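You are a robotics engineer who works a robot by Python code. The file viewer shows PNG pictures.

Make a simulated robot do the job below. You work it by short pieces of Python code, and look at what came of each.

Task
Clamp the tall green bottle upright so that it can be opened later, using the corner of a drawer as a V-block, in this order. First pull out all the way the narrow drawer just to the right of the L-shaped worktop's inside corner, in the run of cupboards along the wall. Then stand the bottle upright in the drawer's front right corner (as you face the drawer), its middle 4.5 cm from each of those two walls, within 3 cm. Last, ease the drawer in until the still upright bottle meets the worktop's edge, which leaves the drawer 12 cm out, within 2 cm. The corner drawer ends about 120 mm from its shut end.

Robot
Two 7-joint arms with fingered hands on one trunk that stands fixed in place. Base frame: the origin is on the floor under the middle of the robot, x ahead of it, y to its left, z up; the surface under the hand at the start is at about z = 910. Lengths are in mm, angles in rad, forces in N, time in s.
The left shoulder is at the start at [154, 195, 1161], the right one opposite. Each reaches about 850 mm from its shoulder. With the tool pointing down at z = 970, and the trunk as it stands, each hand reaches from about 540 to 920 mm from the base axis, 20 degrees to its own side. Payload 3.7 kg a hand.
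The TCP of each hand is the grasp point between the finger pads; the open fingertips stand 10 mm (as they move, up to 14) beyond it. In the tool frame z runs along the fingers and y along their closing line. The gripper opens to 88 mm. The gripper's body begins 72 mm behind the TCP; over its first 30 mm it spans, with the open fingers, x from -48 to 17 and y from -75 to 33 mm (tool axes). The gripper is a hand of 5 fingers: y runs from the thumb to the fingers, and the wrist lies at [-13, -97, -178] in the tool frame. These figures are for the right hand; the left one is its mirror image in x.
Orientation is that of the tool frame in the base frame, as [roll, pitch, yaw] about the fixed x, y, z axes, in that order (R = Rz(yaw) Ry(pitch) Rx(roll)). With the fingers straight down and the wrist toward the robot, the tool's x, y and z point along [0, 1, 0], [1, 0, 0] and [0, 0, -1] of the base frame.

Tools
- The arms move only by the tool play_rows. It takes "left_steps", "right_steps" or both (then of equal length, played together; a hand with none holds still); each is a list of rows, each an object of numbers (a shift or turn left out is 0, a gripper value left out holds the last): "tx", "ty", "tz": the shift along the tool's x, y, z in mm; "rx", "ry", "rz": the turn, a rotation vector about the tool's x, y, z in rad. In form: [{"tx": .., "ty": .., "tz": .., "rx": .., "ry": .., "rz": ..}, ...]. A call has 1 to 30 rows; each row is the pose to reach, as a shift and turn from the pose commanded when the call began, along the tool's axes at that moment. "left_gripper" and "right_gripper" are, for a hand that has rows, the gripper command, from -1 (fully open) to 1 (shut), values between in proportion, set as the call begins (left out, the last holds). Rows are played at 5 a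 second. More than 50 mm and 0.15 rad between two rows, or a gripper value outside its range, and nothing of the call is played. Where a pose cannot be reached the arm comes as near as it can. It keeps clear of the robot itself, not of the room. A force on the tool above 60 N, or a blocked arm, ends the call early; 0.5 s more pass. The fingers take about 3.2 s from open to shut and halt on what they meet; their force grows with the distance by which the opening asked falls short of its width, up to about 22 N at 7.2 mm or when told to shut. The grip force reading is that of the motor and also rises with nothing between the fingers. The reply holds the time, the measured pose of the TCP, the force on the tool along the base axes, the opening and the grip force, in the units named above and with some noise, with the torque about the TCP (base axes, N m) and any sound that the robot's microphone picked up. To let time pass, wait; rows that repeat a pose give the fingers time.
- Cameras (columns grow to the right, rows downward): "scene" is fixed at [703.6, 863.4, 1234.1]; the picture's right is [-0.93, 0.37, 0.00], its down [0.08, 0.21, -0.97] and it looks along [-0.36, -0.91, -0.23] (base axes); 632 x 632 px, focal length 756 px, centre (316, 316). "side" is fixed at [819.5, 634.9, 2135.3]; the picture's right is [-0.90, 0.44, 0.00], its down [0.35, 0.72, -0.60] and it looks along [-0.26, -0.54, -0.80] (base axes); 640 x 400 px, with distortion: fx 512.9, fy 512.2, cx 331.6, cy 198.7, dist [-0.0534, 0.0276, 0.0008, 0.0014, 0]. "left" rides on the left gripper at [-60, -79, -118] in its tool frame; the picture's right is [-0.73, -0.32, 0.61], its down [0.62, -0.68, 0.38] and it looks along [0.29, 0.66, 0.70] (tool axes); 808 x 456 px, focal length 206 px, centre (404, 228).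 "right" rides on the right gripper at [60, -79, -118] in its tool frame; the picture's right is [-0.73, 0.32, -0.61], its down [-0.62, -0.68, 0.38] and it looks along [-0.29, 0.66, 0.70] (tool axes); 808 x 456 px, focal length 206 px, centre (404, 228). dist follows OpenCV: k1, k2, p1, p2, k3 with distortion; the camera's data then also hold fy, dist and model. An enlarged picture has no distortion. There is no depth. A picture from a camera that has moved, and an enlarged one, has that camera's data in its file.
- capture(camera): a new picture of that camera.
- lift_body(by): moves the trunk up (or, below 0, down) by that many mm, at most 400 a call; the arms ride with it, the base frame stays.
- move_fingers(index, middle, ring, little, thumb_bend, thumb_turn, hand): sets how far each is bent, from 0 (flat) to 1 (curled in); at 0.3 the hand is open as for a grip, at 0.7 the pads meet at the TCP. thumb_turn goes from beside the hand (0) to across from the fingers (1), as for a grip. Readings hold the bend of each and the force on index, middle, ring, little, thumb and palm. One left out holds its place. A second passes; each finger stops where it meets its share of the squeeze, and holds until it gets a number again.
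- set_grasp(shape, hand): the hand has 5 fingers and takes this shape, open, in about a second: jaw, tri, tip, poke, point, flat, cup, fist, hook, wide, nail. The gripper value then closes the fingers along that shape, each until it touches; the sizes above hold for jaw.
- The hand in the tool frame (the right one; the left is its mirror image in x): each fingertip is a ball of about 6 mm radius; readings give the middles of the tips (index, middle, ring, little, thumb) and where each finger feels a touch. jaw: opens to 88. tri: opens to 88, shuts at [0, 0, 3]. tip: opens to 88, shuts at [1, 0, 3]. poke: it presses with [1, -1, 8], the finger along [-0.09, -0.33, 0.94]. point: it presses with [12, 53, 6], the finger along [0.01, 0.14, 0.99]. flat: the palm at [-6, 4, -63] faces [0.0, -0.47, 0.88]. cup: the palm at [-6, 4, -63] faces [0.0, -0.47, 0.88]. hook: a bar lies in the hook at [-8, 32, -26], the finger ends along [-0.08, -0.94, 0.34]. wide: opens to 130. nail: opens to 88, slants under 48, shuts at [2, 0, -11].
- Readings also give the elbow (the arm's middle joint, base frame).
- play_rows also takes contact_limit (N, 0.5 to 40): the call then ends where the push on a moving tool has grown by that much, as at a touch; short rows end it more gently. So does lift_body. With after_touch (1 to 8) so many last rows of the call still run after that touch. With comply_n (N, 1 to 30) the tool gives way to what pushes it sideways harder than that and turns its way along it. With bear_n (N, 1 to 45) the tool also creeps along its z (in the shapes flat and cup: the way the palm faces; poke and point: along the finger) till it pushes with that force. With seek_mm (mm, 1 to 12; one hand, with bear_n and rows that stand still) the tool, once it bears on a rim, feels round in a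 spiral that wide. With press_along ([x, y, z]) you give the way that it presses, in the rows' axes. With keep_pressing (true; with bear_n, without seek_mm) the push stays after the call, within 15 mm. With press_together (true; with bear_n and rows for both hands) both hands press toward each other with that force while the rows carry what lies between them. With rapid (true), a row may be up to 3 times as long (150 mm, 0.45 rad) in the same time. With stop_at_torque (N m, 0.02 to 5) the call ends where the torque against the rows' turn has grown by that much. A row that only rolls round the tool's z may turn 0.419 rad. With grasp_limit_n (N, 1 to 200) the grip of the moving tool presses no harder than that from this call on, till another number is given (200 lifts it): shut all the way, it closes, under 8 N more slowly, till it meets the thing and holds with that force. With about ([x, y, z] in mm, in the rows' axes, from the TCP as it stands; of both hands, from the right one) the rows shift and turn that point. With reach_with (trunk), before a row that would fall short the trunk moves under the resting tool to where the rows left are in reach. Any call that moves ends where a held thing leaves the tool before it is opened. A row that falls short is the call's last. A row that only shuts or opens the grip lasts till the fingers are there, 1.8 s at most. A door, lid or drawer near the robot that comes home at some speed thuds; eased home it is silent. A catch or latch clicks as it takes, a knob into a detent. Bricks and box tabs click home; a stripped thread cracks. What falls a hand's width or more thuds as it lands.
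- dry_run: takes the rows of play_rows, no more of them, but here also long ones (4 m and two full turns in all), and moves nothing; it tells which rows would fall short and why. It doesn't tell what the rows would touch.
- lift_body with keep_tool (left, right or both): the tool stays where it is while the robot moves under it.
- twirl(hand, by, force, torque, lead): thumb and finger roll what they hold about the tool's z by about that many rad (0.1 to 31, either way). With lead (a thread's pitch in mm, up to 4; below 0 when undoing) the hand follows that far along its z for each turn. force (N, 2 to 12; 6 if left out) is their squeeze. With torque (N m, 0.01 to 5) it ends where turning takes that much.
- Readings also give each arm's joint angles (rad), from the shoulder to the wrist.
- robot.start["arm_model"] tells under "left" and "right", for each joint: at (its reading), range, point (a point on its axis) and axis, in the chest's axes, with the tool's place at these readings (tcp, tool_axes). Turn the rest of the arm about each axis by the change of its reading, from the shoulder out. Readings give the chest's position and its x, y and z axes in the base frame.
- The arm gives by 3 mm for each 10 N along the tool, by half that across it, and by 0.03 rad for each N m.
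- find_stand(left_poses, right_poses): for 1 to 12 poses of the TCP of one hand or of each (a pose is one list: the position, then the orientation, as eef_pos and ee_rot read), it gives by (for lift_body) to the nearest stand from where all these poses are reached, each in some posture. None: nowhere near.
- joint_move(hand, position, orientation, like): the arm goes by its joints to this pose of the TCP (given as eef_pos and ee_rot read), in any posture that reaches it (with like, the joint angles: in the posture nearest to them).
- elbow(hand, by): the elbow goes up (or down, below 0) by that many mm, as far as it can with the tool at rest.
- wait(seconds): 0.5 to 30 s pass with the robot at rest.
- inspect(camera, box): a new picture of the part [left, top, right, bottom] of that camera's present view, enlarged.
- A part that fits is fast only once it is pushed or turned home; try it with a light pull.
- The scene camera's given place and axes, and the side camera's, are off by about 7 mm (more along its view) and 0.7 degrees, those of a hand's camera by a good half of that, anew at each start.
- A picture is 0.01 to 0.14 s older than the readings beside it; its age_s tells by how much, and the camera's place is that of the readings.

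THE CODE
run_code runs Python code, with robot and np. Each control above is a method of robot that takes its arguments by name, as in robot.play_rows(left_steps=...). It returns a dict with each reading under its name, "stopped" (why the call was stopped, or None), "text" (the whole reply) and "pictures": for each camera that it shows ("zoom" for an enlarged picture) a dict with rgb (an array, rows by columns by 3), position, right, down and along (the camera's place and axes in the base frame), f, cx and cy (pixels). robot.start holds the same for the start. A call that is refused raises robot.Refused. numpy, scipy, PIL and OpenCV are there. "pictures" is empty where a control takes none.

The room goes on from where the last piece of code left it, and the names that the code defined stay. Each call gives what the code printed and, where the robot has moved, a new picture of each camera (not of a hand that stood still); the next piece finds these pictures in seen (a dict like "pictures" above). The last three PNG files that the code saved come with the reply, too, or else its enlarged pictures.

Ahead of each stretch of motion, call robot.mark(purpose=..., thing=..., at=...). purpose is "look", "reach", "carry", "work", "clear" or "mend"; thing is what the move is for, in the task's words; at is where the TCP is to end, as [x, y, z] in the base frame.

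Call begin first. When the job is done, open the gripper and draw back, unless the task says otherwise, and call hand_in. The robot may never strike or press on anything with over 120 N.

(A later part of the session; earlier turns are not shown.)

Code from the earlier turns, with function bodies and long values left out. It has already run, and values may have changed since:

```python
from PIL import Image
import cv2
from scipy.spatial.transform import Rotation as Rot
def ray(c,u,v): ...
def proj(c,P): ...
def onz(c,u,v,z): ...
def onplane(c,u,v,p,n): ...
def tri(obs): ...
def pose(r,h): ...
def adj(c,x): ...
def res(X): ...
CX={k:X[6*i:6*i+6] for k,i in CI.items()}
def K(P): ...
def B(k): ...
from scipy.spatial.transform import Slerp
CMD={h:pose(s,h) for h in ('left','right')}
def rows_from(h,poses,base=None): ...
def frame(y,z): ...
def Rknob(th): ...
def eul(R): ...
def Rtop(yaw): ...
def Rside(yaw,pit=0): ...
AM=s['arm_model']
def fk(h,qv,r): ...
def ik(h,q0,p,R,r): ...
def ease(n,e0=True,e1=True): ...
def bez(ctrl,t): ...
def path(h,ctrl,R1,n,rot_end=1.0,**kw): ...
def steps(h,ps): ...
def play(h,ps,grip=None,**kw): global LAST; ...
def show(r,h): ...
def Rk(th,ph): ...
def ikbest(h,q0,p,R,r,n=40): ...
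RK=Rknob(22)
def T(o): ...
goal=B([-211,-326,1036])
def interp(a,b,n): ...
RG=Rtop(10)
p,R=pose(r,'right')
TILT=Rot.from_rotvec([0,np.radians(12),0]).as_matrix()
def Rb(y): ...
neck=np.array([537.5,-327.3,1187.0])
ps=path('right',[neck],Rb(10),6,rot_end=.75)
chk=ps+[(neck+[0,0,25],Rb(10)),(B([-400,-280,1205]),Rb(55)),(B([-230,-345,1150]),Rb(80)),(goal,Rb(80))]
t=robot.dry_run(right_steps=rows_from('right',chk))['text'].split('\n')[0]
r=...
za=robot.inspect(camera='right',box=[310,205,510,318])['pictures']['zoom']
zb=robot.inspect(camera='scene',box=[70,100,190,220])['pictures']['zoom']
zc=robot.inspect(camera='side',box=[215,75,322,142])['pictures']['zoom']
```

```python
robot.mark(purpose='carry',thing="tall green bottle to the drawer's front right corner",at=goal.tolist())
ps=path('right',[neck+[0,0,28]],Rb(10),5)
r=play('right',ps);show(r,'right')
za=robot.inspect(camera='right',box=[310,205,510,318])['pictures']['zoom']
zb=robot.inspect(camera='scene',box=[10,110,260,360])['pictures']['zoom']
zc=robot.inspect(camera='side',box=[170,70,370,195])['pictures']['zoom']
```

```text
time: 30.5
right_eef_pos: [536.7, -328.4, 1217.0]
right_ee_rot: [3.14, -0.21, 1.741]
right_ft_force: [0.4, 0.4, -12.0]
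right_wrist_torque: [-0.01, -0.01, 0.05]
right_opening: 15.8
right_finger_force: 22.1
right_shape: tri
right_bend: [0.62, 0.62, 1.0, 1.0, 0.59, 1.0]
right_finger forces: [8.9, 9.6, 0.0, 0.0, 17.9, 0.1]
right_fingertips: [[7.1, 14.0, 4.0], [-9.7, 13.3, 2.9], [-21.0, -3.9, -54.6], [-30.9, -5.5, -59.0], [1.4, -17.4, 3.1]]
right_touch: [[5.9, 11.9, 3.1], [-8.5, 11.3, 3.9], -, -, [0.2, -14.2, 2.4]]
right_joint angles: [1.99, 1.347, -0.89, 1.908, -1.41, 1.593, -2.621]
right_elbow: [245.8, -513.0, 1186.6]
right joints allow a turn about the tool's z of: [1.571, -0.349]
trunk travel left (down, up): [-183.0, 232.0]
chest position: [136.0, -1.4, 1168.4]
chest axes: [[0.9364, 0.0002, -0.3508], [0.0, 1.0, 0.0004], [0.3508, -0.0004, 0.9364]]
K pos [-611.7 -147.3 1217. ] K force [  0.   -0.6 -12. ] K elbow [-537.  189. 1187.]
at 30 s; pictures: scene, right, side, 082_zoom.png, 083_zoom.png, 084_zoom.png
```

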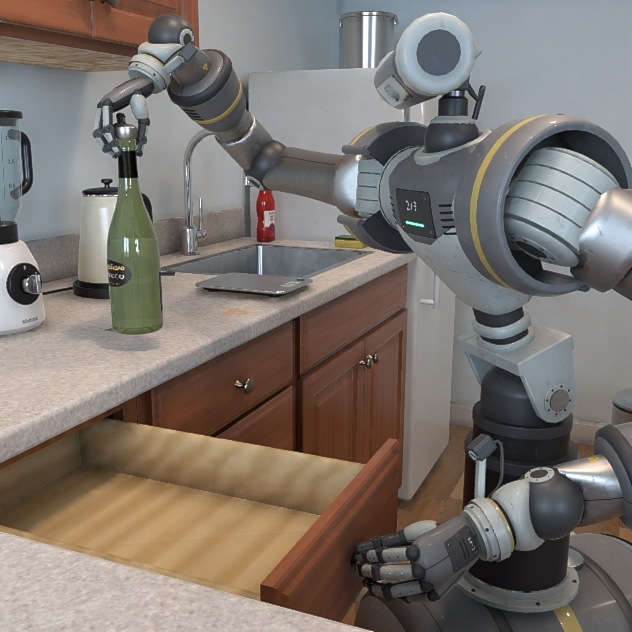

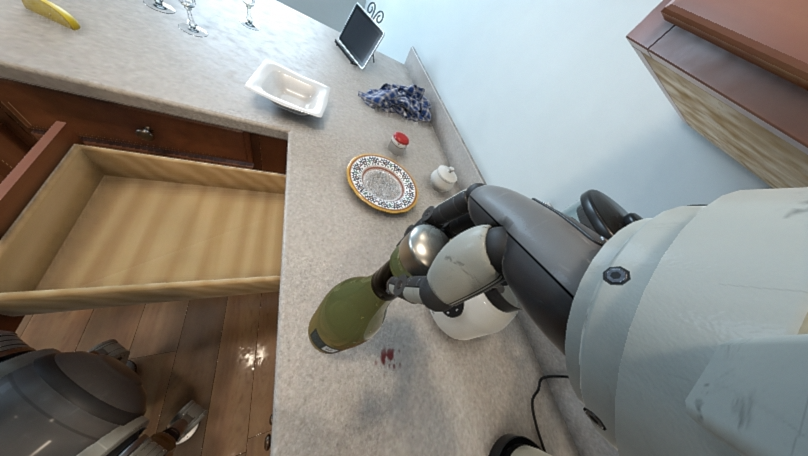

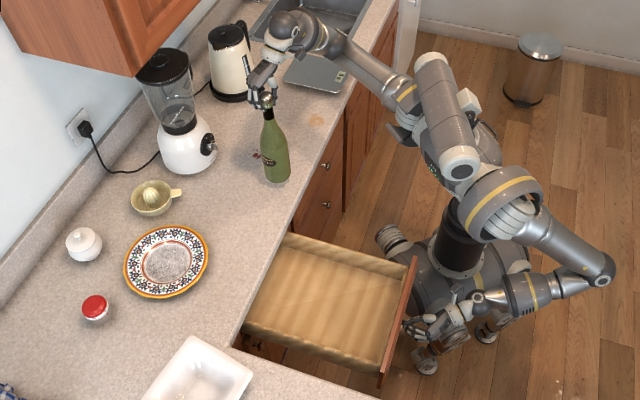

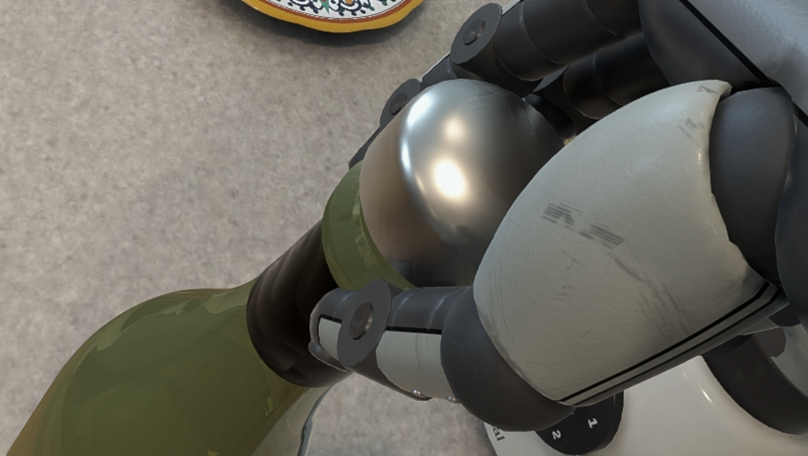

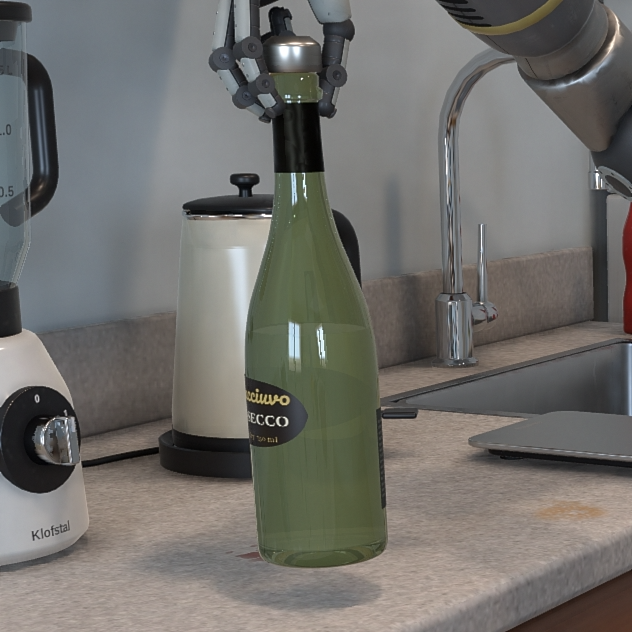

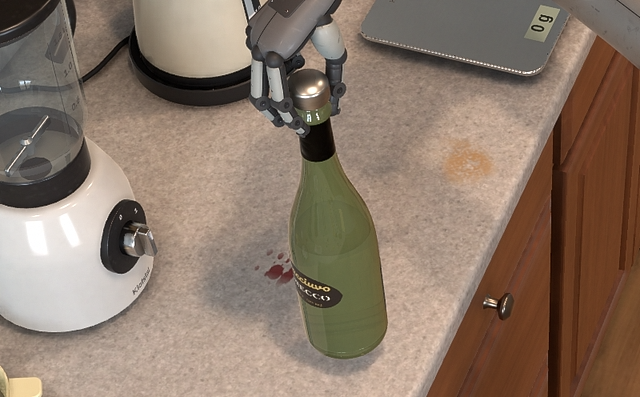

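```python
ps=path('right',[B([-560,-340,1220]),B([-255,-355,1225]),B([-226,-341,1060])],Rb(80),30)
print(steps('right',ps))
for p,R in ps[1::3]:print(K(p).round(0),round(p[2]-277))
t=robot.dry_run(right_steps=rows_from('right',ps))['text'].split('\n')[0];print(t)
ok=all((p[2]-277>922) or K(p)[0]>-465 for p,R in ps)
print(ok)
if ok and t.startswith('every'):
    r=play('right',ps);show(r,'right');print(r['left_eef_pos'],r['left_ft_force'])
    za=robot.inspect(camera='right',box=[200,220,520,400])['pictures']['zoom']
    zb=robot.inspect(camera='scene',box=[160,230,480,550])['pictures']['zoom']
    zc=robot.inspect(camera='side',box=[310,205,470,305])['pictures']['zoom']
```

```text
(np.float64(24.47246813563911), 0.05390093864751685)
[-606. -166. 1215.] 938
[-587. -204. 1216.] 939
[-551. -246. 1217.] 940
[-498. -285. 1214.] 937
[-433. -314. 1206.] 929
[-365. -333. 1189.] 912
[-306. -342. 1164.] 887
[-263. -345. 1131.] 854
[-238. -344. 1096.] 819
[-227. -342. 1067.] 790
every row is in reach
True
time: 37.0
right_eef_pos: [401.8, 80.4, 1059.3]
right_ee_rot: [3.139, -0.21, 2.964]
right_ft_force: [-0.1, -0.3, -11.5]
right_wrist_torque: [0.0, -0.04, 0.03]
right_opening: 15.2
right_finger_force: 22.4
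right_shape: tri
right_bend: [0.63, 0.61, 1.0, 1.0, 0.59, 1.0]
right_finger forces: [10.4, 13.1, 0.1, 0.0, 20.2, 0.1]
right_fingertips: [[9.4, 12.8, 3.2], [-8.0, 14.9, 4.4], [-21.0, -3.9, -54.6], [-30.9, -5.5, -59.0], [0.7, -16.8, 1.7]]
right_touch: [[7.2, 11.1, 3.8], [-6.7, 13.8, 3.5], -, -, [1.4, -14.4, 1.6]]
right_joint angles: [1.792, 0.445, -1.194, 2.239, -1.553, 1.225, -2.676]
right_elbow: [465.6, -314.1, 1131.1]
right joints allow a turn about the tool's z of: [6.283, -0.175]
trunk travel left (down, up): [-183.0, 232.0]
chest position: [135.8, 0.6, 1169.3]
chest axes: [[0.9362, -0.0001, -0.3514], [0.0, 1.0, -0.0002], [0.3514, 0.0002, 0.9362]]
K pos [-227.3 -341.  1059.3] K force [ -0.1   0.3 -11.5] K elbow [-551. -107. 1131.]
[388.9, 218.1, 804.0] [11.3, 1.6, 1.4]
at 37 s; pictures: scene, right, side, 088_zoom.png, 089_zoom.png, 090_zoom.png
```

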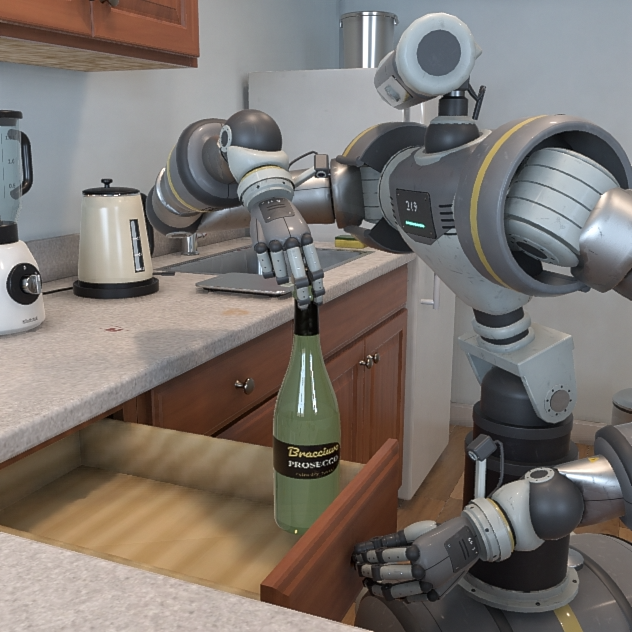

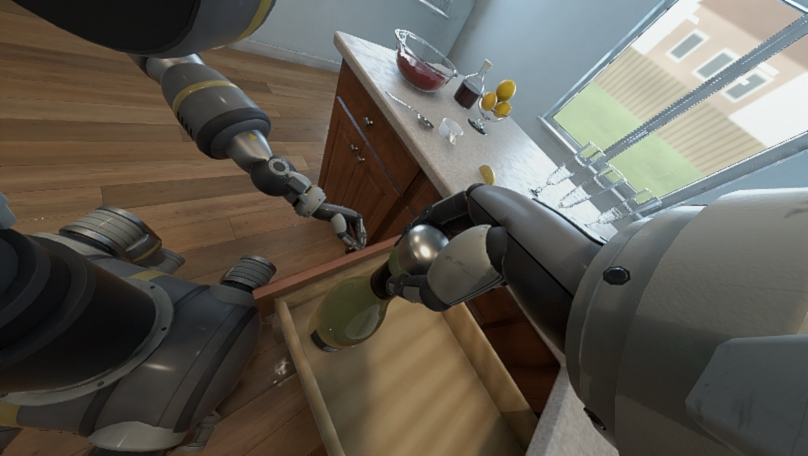

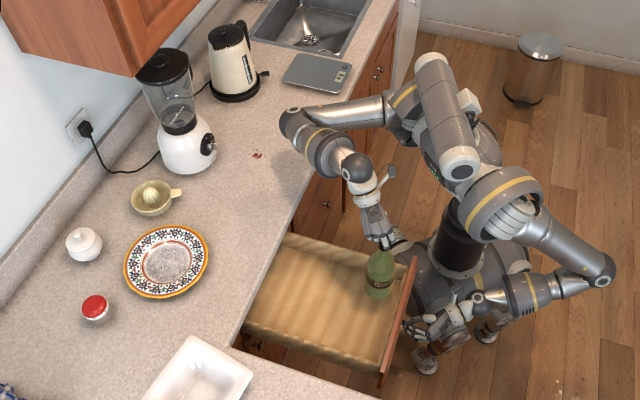

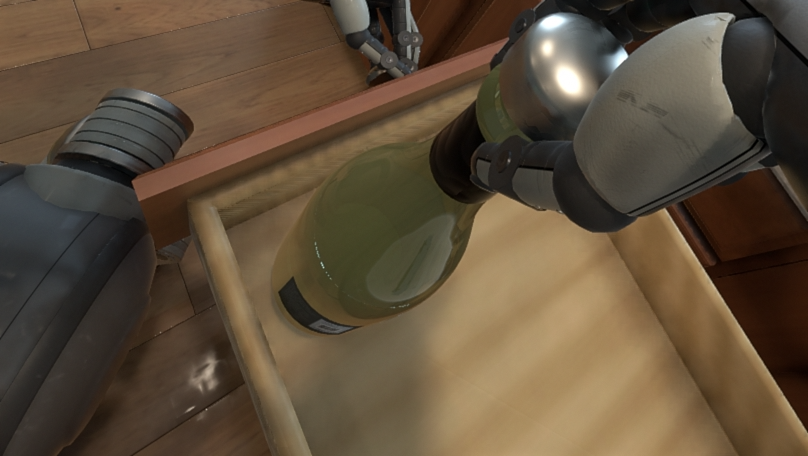

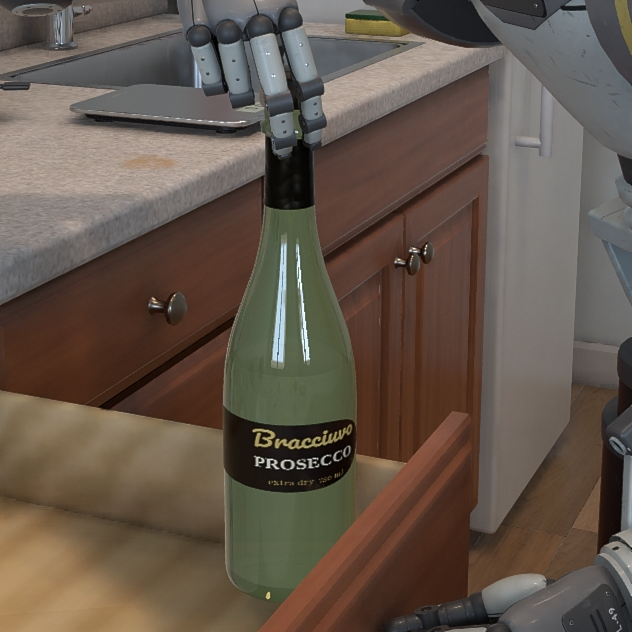

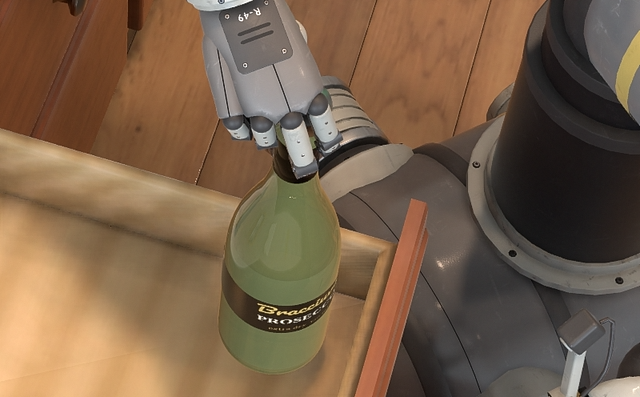

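```python
def overlay(c,name,bk,top,out=400):
    im=np.ascontiguousarray(c['rgb']).copy();S=1.5
    im=cv2.resize(im,None,fx=S,fy=S,interpolation=cv2.INTER_CUBIC)
    def line(pts,col):
        uv=np.array([proj(c,B(p))*S for p in pts]);cv2.polylines(im,[np.int32(np.clip(uv,-3000,3000)*16)],False,col,1,cv2.LINE_AA,4)
    fa=-567+out
    for z in (760,836):line([(fa-150,-282,z),(fa,-282,z),(fa,-450,z)],(0,255,255))
    line([(fa,-282,760),(fa,-282,836)],(0,255,255))
    bk=np.array(bk,float);top=np.array(top,float)
    for h,rad in [(8,39.7),(76,39.7),(115,39.7),(239,14.3)]:
        cc=bk+(top-bk)*h/277
        line([cc+[rad*np.cos(t),rad*np.sin(t),0] for t in np.linspace(0,2*np.pi,60)],(255,0,255))
    Image.fromarray(im).save(name)
for c,k,n in [(za,'rc','a.png'),(zb,'sc','b.png'),(zc,'sd','c.png')]:
    overlay(adj(c,CX[k]) if k!='rc' else c,n,[-226.5,-341,783],[-226.5,-341,1060])
```

```text
at 37 s; pictures: a.png, b.png, c.png
```

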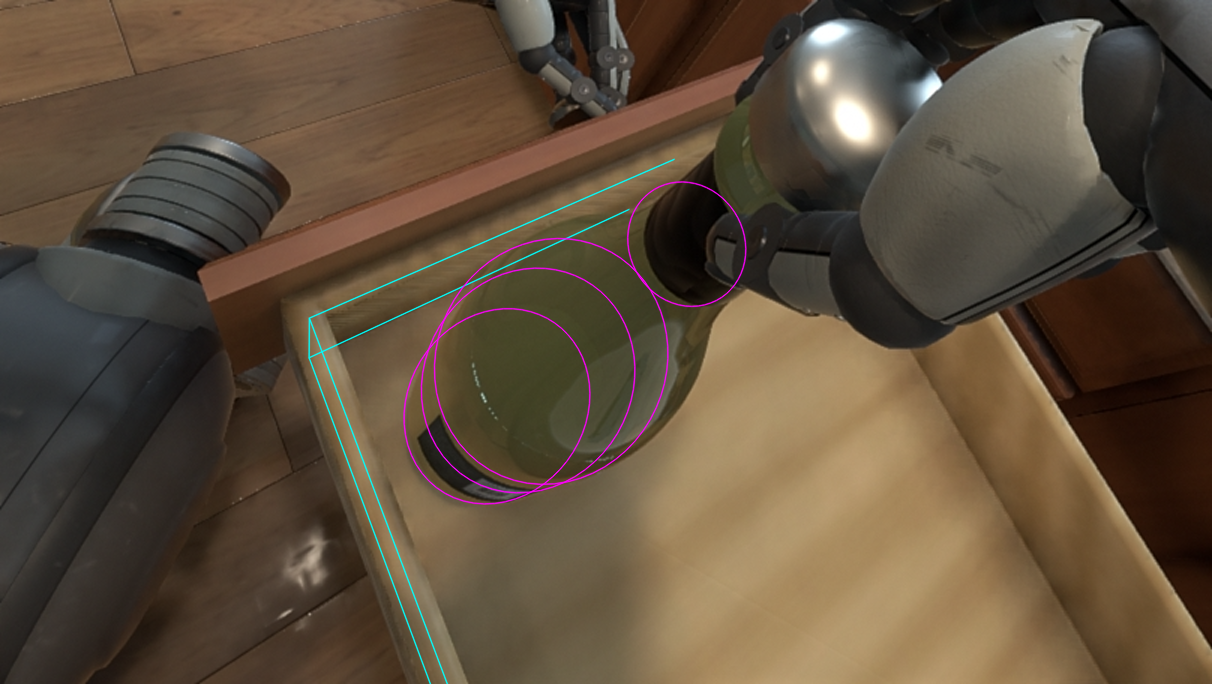

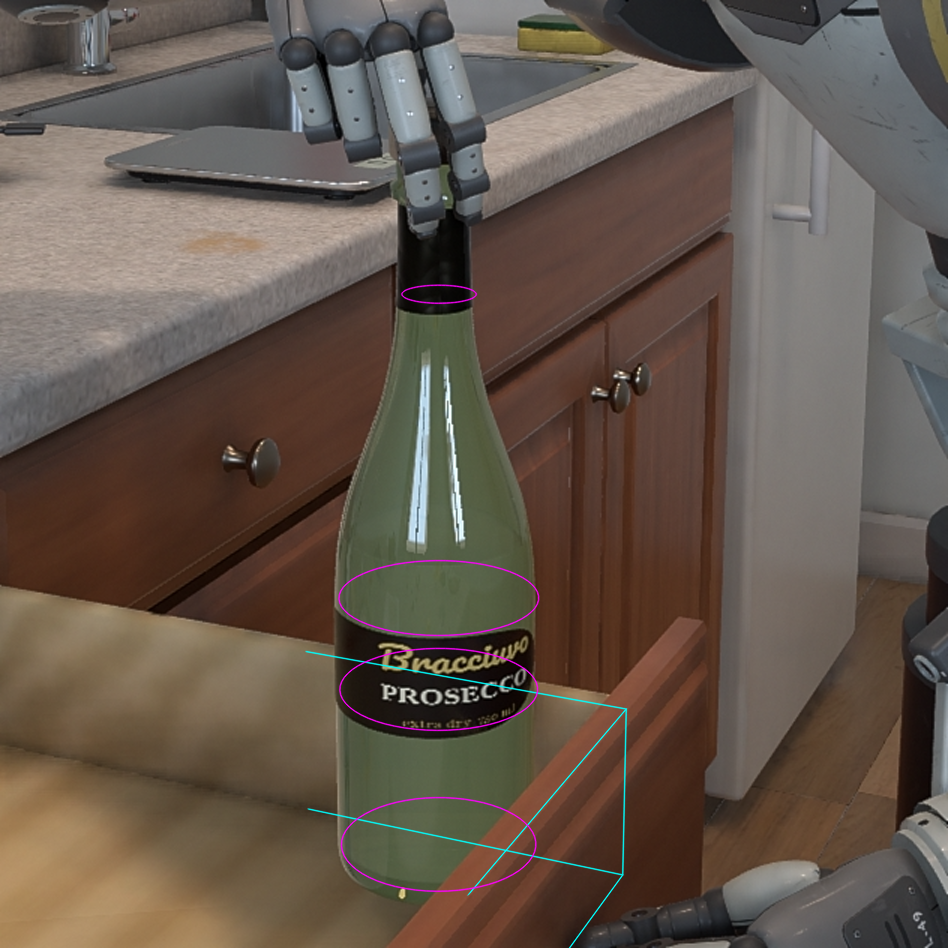

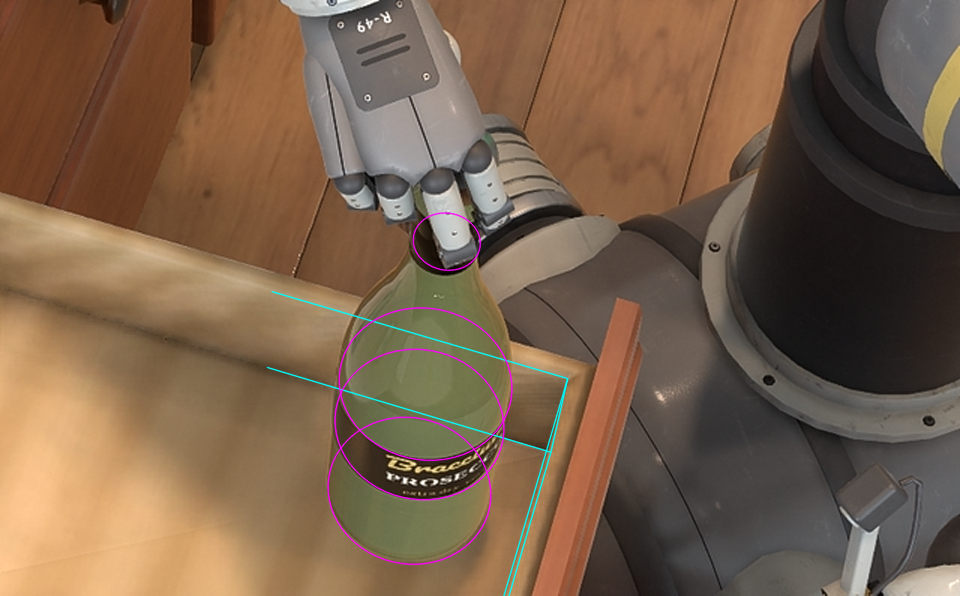

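```python
tgt=np.array([-208.3,-327.5])
ps=[(B(p),Rb(80)) for p in [(-221,-337.2,1058),(-215.5,-333,1055),(-211,-329.5,1051),(-208.8,-327.9,1047),(*tgt,1043),(*tgt,1040.5),(*tgt,1038),(*tgt,1036),(*tgt,1034),(*tgt,1032),(*tgt,1030)]]
r=play('right',ps,contact_limit=10);show(r,'right');print(r['left_eef_pos'],r['left_ft_force'])
za=robot.inspect(camera='right',box=[240,240,440,353])['pictures']['zoom']
zb=robot.inspect(camera='scene',box=[170,240,490,560])['pictures']['zoom']
zc=robot.inspect(camera='side',box=[310,205,470,305])['pictures']['zoom']
```

```text
time: 39.9
right_eef_pos: [377.6, 85.7, 1039.0]
right_ee_rot: [3.136, -0.211, 2.965]
right_ft_force: [-1.0, -0.1, -7.3]
right_wrist_torque: [0.08, -0.01, 0.01]
right_opening: 15.8
right_finger_force: 21.9
right_shape: tri
right_bend: [0.63, 0.62, 1.0, 1.0, 0.59, 1.0]
right_finger forces: [10.9, 13.2, 0.0, 0.0, 20.5, 0.1]
right_fingertips: [[6.0, 13.2, 2.8], [-8.0, 15.1, 2.5], [-21.0, -3.9, -54.6], [-30.9, -5.5, -59.0], [-0.1, -18.1, 2.0]]
right_touch: [[4.7, 11.5, 3.1], [-7.8, 11.9, 4.4], -, -, [-1.6, -13.9, 2.5]]
right_joint angles: [1.756, 0.433, -1.234, 2.314, -1.644, 1.203, -2.595]
right_elbow: [464.9, -307.0, 1117.9]
right joints allow a turn about the tool's z of: [6.283, -0.175]
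trunk travel left (down, up): [-183.0, 232.0]
chest position: [136.0, 0.7, 1169.3]
chest axes: [[0.9365, 0.0, -0.3506], [0.0, 1.0, -0.0001], [0.3506, 0.0001, 0.9365]]
stopped in row 11 (right hand): the force on the tool changed by as much as was asked; the commanded pose now lies on the row's line, as far along as the tool got
K pos [-206.4 -327.6 1039. ] K force [ 0.6  0.8 -7.3] K elbow [-546. -112. 1118.]
[390.3, 219.0, 805.1] [8.3, 1.1, 2.4]
at 40 s; pictures: scene, right, side, 093_zoom.png, 094_zoom.png, 095_zoom.png
```

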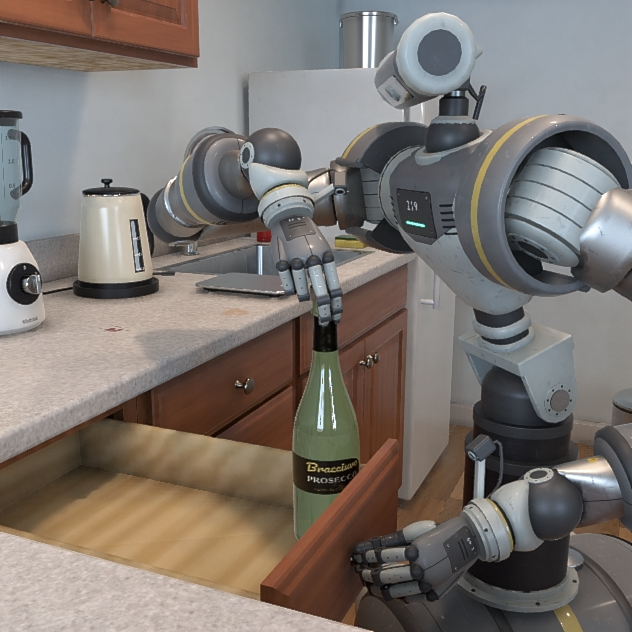

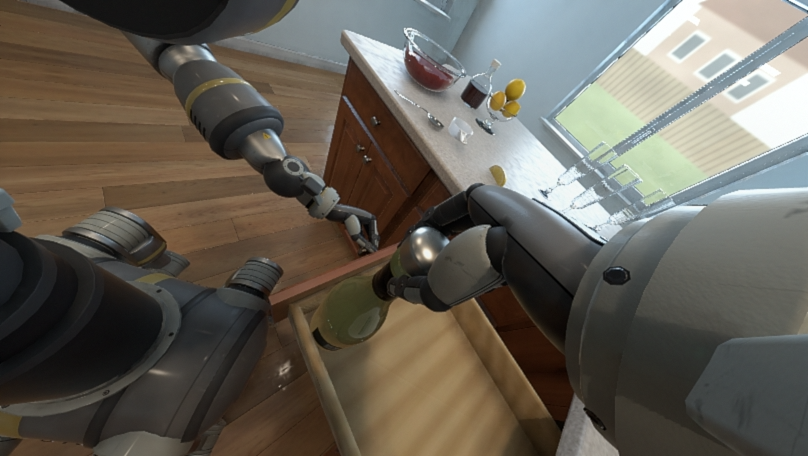

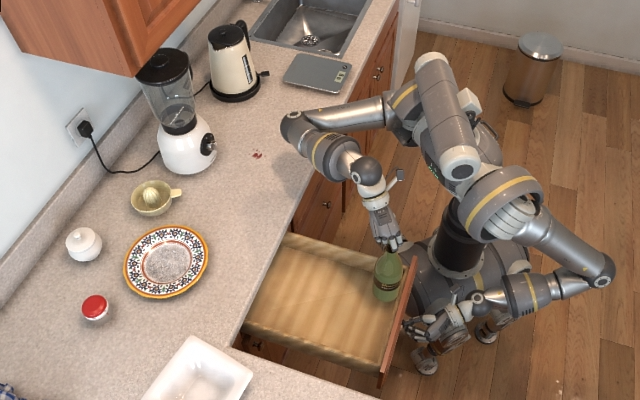

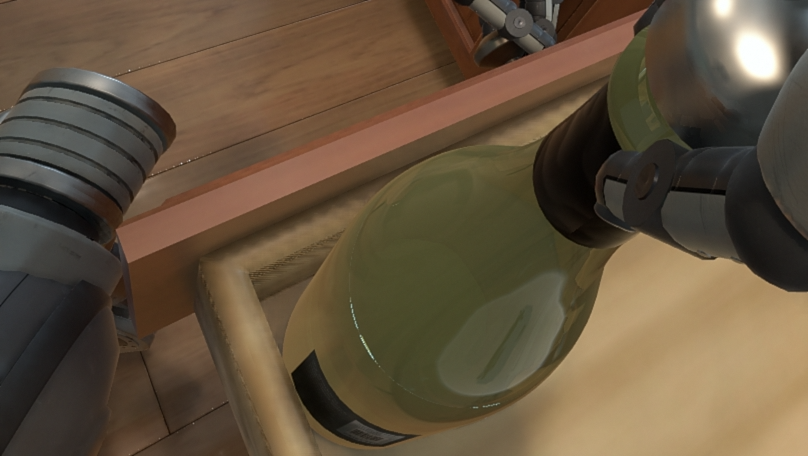

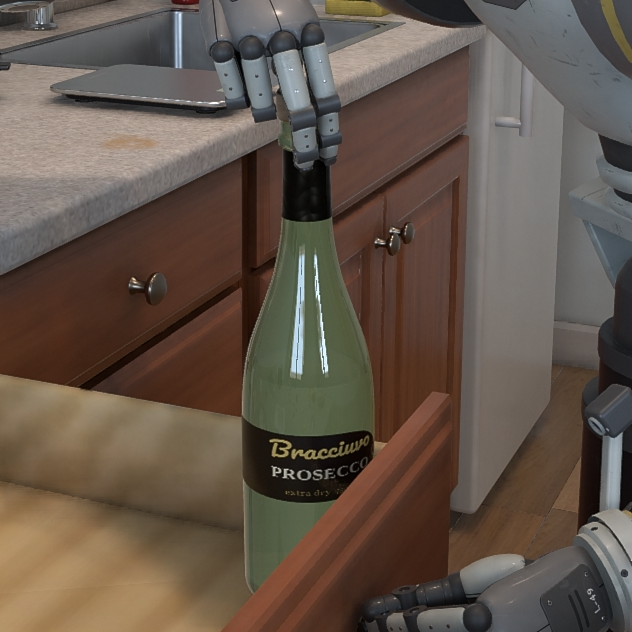

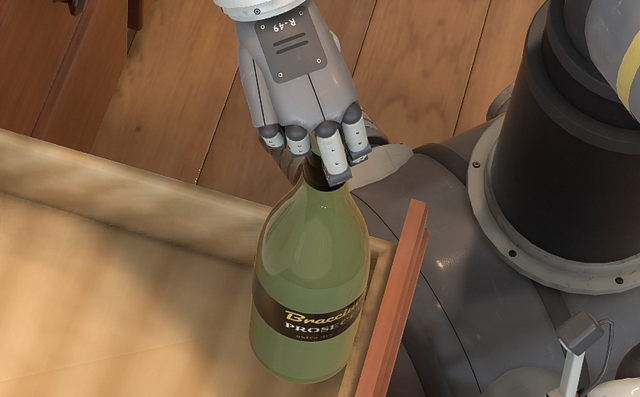

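```python
for c,k,n in [(za,'rc','a.png'),(zb,'sc','b.png'),(zc,'sd','c.png')]:
    overlay(adj(c,CX[k]) if k!='rc' else c,n,[-210,-326,760],[-210,-326,1037])
```

```text
at 40 s; pictures: a.png, b.png, c.png
```

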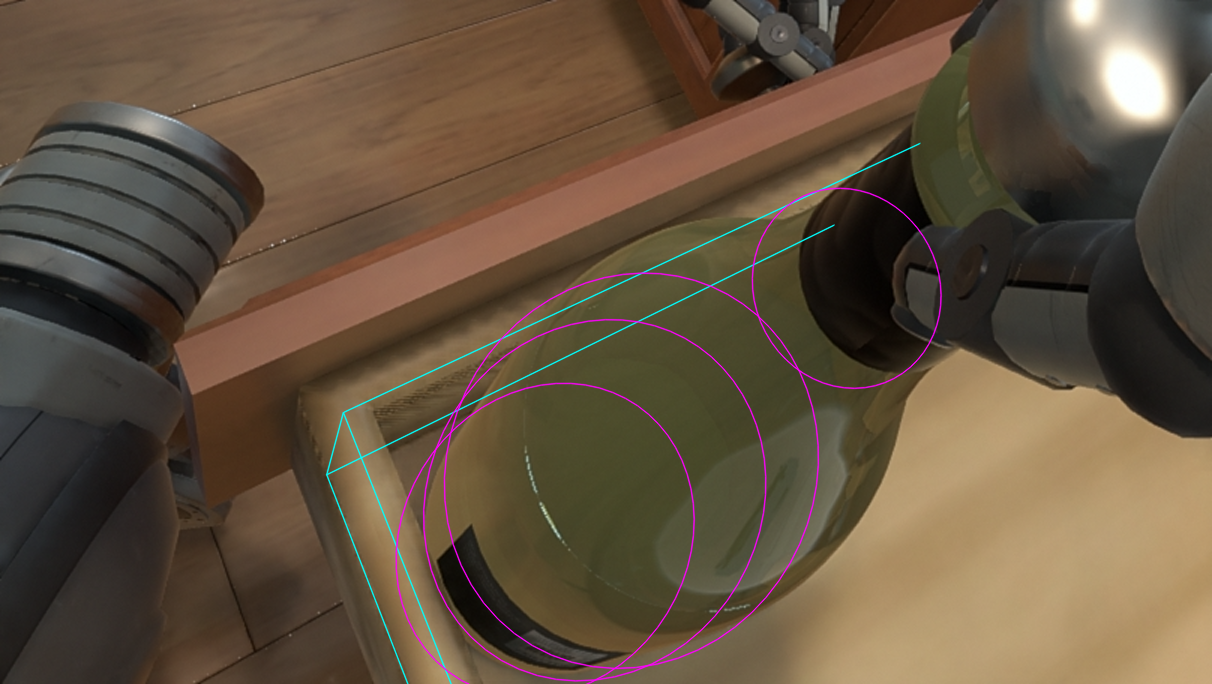

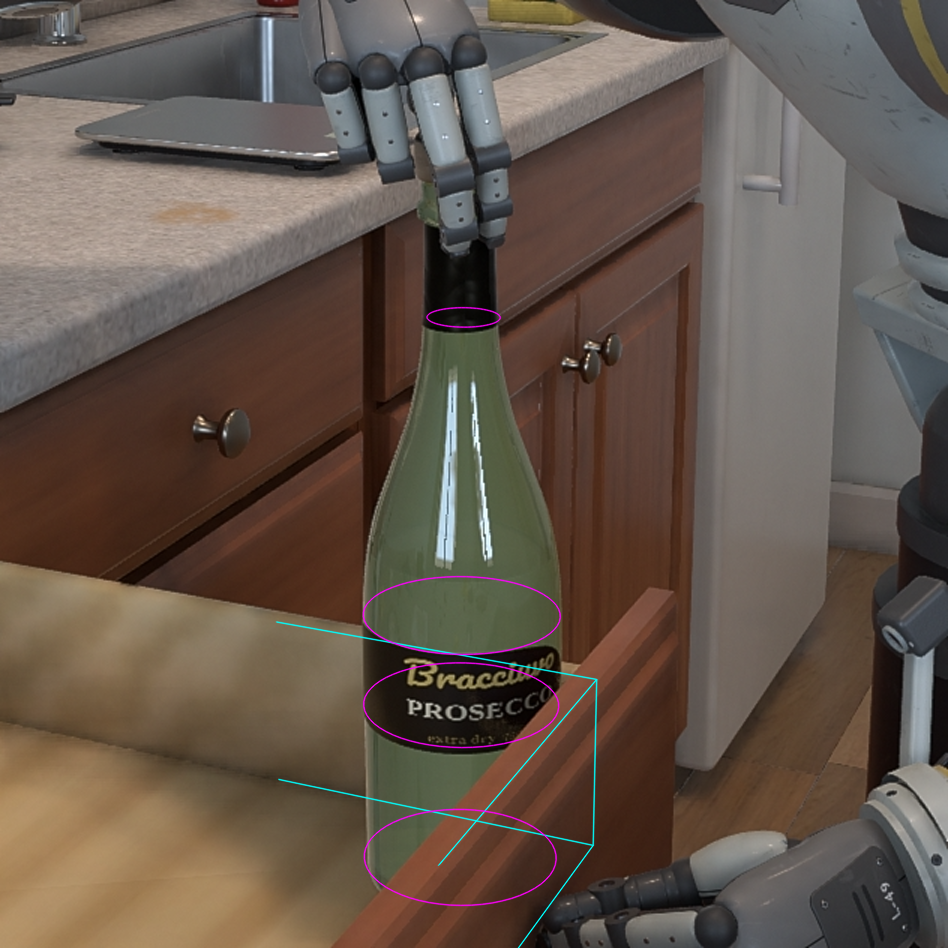

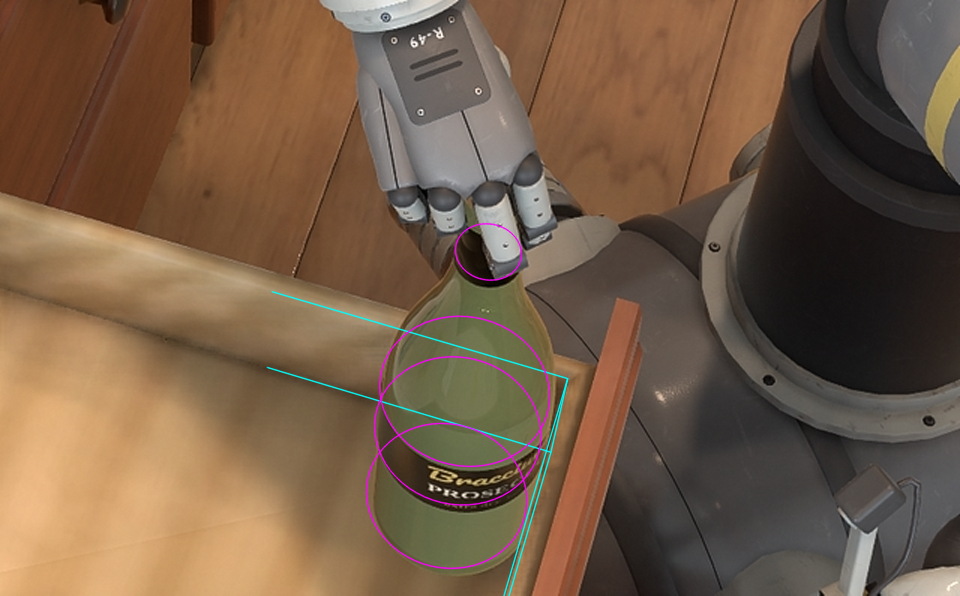

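```python
CMD['right']=(B([*tgt,1039]),Rb(80))
park=np.array([405,15,1185.])
robot.mark(purpose='clear',thing='tall green bottle',at=park.tolist())
ps=[(B([*tgt,1037]),Rb(80))]*6
r=play('right',ps,grip=-0.6);print(r['stopped'],r['right_opening'],r['right_ft_force'],r['right_finger forces'],r['right_fingertips'])
if r['right_opening']>55 and np.linalg.norm(r['right_ft_force'])<3:
    p0=CMD['right'][0]
    up=[(p0+[0,0,d],Rb(80)) for d in (8,22,40,60)]
    sl=Slerp([0,1],Rot.from_matrix([Rb(80),Rb(70)]))
    ps=up+[(bez([p0+[0,0,60],p0+[0,0,115],park],t),sl(t).as_matrix()) for t in ease(6,e0=False)]
    t=robot.dry_run(right_steps=rows_from('right',ps))['text'].split('\n')[0];print(t,steps('right',ps))
    if t.startswith('every'):
        r=play('right',ps);show(r,'right')
zb=robot.inspect(camera='scene',box=[170,240,490,560])['pictures']['zoom']
zc=robot.inspect(camera='side',box=[310,205,470,305])['pictures']['zoom']
za=robot.inspect(camera='left',box=[310,200,530,324])['pictures']['zoom']
for c,k,n in [(zb,'sc','b.png'),(zc,'sd','c.png')]:
    overlay(adj(c,CX[k]),n,[-208,-329,760],[-208,-329,1037])
Image.fromarray(za['rgb']).save('a.png');show(r,'left')
```

```text
None 70.4 [0.0, 0.1, 0.0] [0.0, 0.1, 0.0, 0.0, 0.0, 0.0] [[7.1, 41.2, 3.3], [-7.2, 40.6, 2.8], [-20.9, -5.0, -47.3], [-30.0, -6.6, -52.3], [0.1, -42.2, 2.9]]
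every row is in reach (np.float64(24.574101475000518), 0.040347357787318516)
time: 44.6
right_eef_pos: [405.6, 15.3, 1184.2]
right_ee_rot: [3.137, -0.205, 2.791]
right_ft_force: [-0.1, 0.1, -0.7]
right_wrist_torque: [-0.01, 0.0, 0.0]
right_opening: 70.4
right_finger_force: 0.1
right_shape: tri
right_bend: [0.38, 0.38, 0.95, 0.96, 0.38, 0.99]
right_finger forces: [0.0, 0.0, 0.1, 0.0, 0.0, 0.1]
right_fingertips: [[7.1, 41.2, 3.3], [-7.2, 40.6, 2.8], [-20.9, -5.0, -47.3], [-30.0, -6.6, -52.3], [0.1, -42.2, 2.9]]
right_joint angles: [2.002, 0.583, -0.935, 2.21, -1.258, 1.401, -2.552]
right_elbow: [445.3, -355.9, 1200.1]
right joints allow a turn about the tool's z of: [6.109, -0.524]
trunk travel left (down, up): [-183.0, 232.0]
chest position: [136.0, 0.6, 1168.9]
chest axes: [[0.9362, 0.0, -0.3516], [0.0, 1.0, 0.0001], [0.3516, 0.0, 0.9362]]
K pos [-276.  -297.6 1184.2] K force [ 0.1 -0.  -0.7] K elbow [-567.  -63. 1200.]
time: 44.6
left_eef_pos: [390.8, 218.9, 805.3]
left_ee_rot: [3.109, 1.2, 2.325]
left_ft_force: [7.9, 1.2, 0.8]
left_wrist_torque: [0.02, -0.08, -0.08]
left_opening: 0.0
left_finger_force: 21.7
left_shape: jaw
left_bend: [0.71, 0.71, 0.7, 0.72, 0.78, 0.96]
left_finger forces: [0.0, 7.9, 2.5, 0.0, 1.7, 0.1]
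left_fingertips: [[-3.9, 2.5, 3.0], [9.7, 2.9, 4.8], [23.7, 6.2, -0.3], [35.0, -0.4, -9.9], [-11.9, 3.2, -1.4]]
left_touch: [-, [10.4, 4.3, -1.4], [20.3, 2.6, -1.4], -, [-3.7, -6.3, -13.5]]
left_joint angles: [-0.618, 0.525, -0.002, 2.3, -1.288, -0.246, 2.99]
left_elbow: [-68.5, 360.9, 976.2]
right joints allow a turn about the tool's z of: [6.109, -0.524]
trunk travel left (down, up): [-183.0, 232.0]
chest position: [136.0, 0.6, 1168.9]
chest axes: [[0.9362, 0.0, -0.3516], [0.0, 1.0, 0.0001], [0.3516, 0.0, 0.9362]]
K pos [-121.6 -431.1  805.3] K force [-4.7 -6.4  0.8] K elbow [ 304. -207.  976.]
at 45 s; pictures: scene, right, side, b.png, c.png, a.png
```

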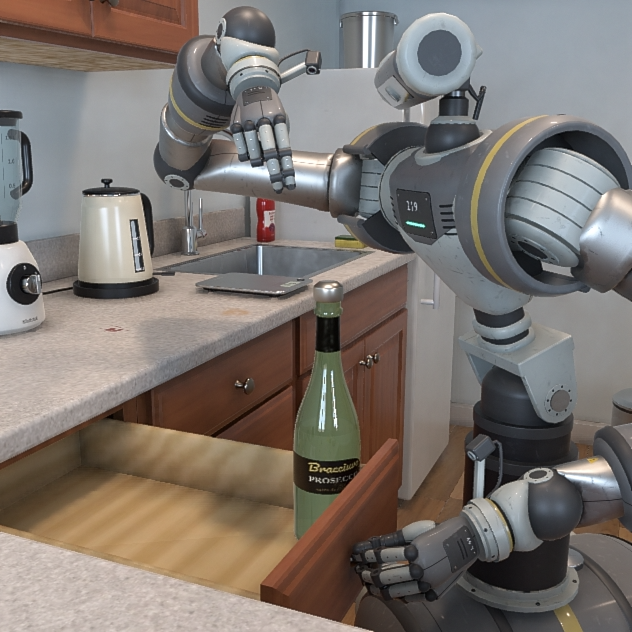

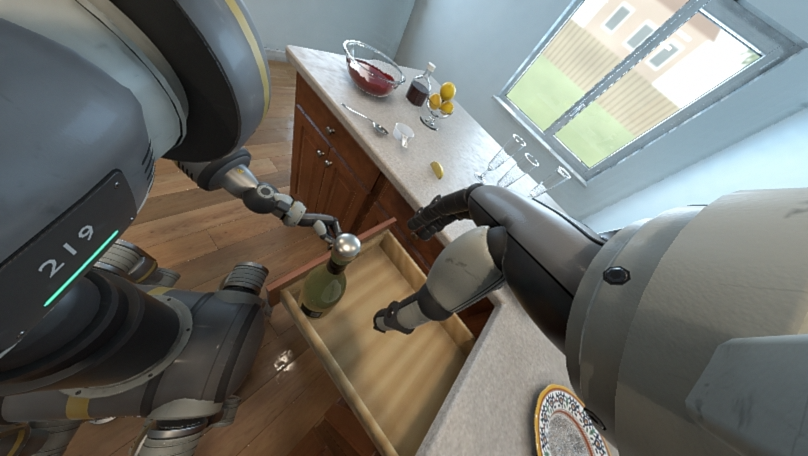

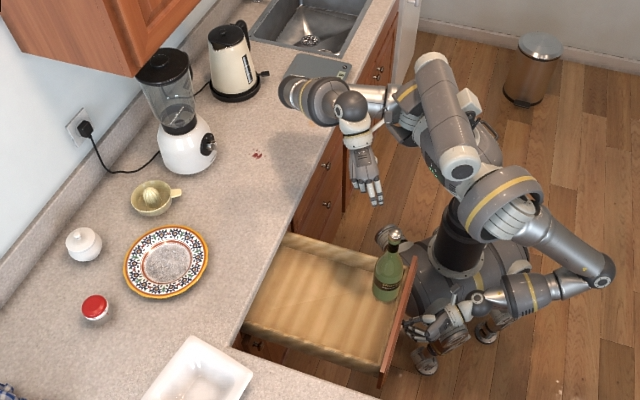

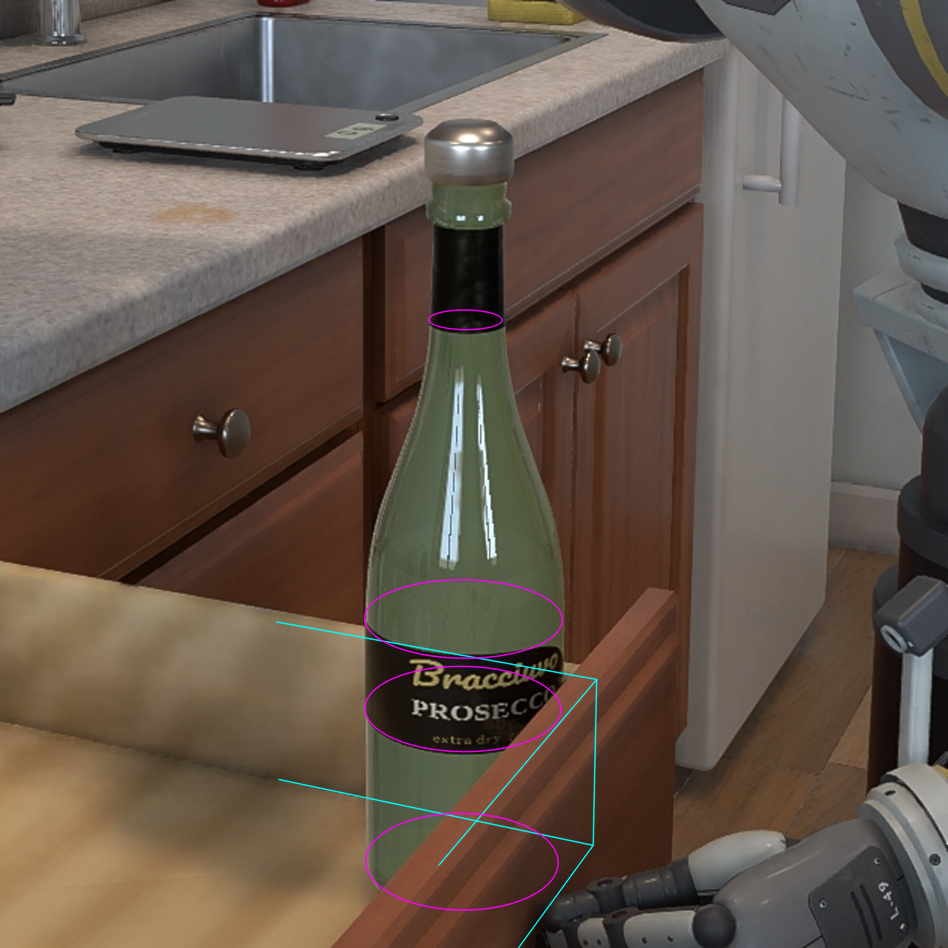

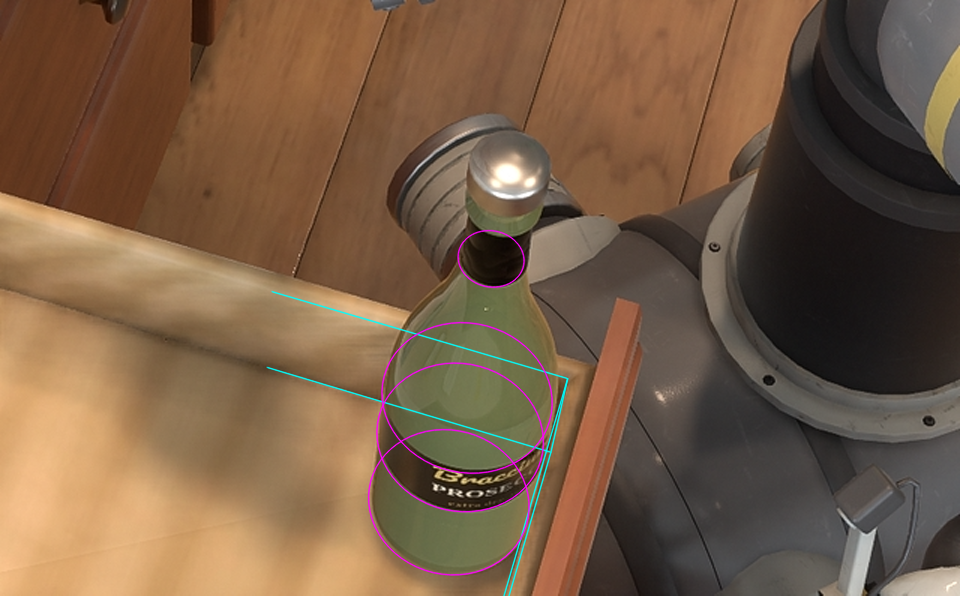

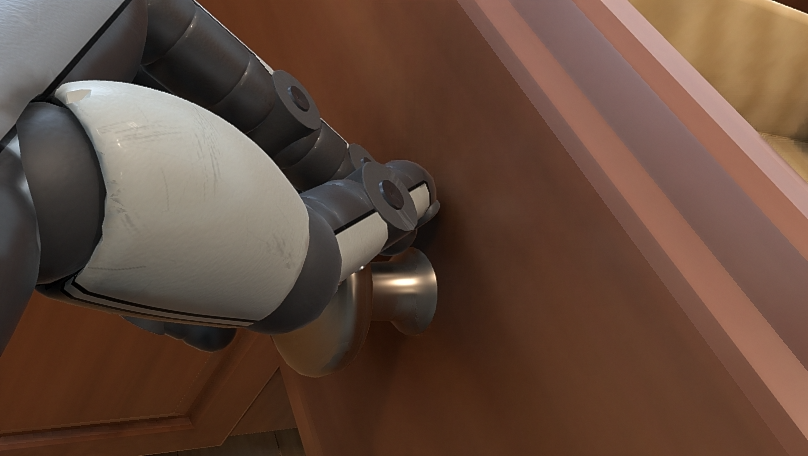

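```python
robot.mark(purpose='work',thing="ease the corner drawer in till the bottle meets the worktop's edge",at=B([-402,-428,803]).tolist())
p0=CMD['left'][0];p1=B([-388,-428,803])
tt=np.linspace(0,1,27)[1:];tt=.15*tt+.85*(3*tt**2-2*tt**3)
ps=[(p0+(p1-p0)*t,RK) for t in tt]
t=robot.dry_run(left_steps=rows_from('left',ps))['text'].split('\n')[0];print(t,steps('left',ps))
if t.startswith('every'):
    r=play('left',ps);show(r,'left')
zb=robot.inspect(camera='scene',box=[0,220,320,540])['pictures']['zoom']
zc=robot.inspect(camera='side',box=[210,175,370,275])['pictures']['zoom']
za=robot.inspect(camera='left',box=[488,150,808,456])['pictures']['zoom']
```

```text
every row is in reach (np.float64(14.772468340409638), 0.0)
time: 50.2
left_eef_pos: [580.9, 29.3, 804.6]
left_ee_rot: [3.118, 1.194, 2.335]
left_ft_force: [2.6, 4.5, -4.9]
left_wrist_torque: [-0.04, -0.13, -0.04]
left_opening: 0.0
left_finger_force: 21.7
left_shape: jaw
left_bend: [0.71, 0.71, 0.7, 0.72, 0.78, 0.96]
left_finger forces: [0.1, 6.7, 2.6, 0.0, 0.6, 0.1]
left_fingertips: [[-4.1, 0.6, 3.1], [10.0, 2.4, 2.5], [23.3, 4.8, -0.3], [35.0, -0.4, -9.9], [-11.9, 3.2, -1.4]]
left_touch: [-, [10.2, 2.7, -1.2], [19.3, 2.8, -1.7], -, [-3.3, -6.7, -13.6]]
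left_joint angles: [0.258, 0.267, -0.602, 1.979, -0.716, -0.724, 2.244]
left_elbow: [146.8, 266.8, 838.6]
left joints allow a turn about the tool's z of: [5.236, -2.443]
trunk travel left (down, up): [-183.0, 232.0]
chest position: [135.5, -0.8, 1169.1]
chest axes: [[0.9373, -0.0001, -0.3484], [0.0, 1.0, -0.0003], [0.3484, 0.0003, 0.9373]]
K pos [-390.  -431.5  804.6] K force [ 1.3 -5.  -4.9] K elbow [  85. -292.  839.]
at 50 s; pictures: scene, left, side, 106_zoom.png, 107_zoom.png, 108_zoom.png
```

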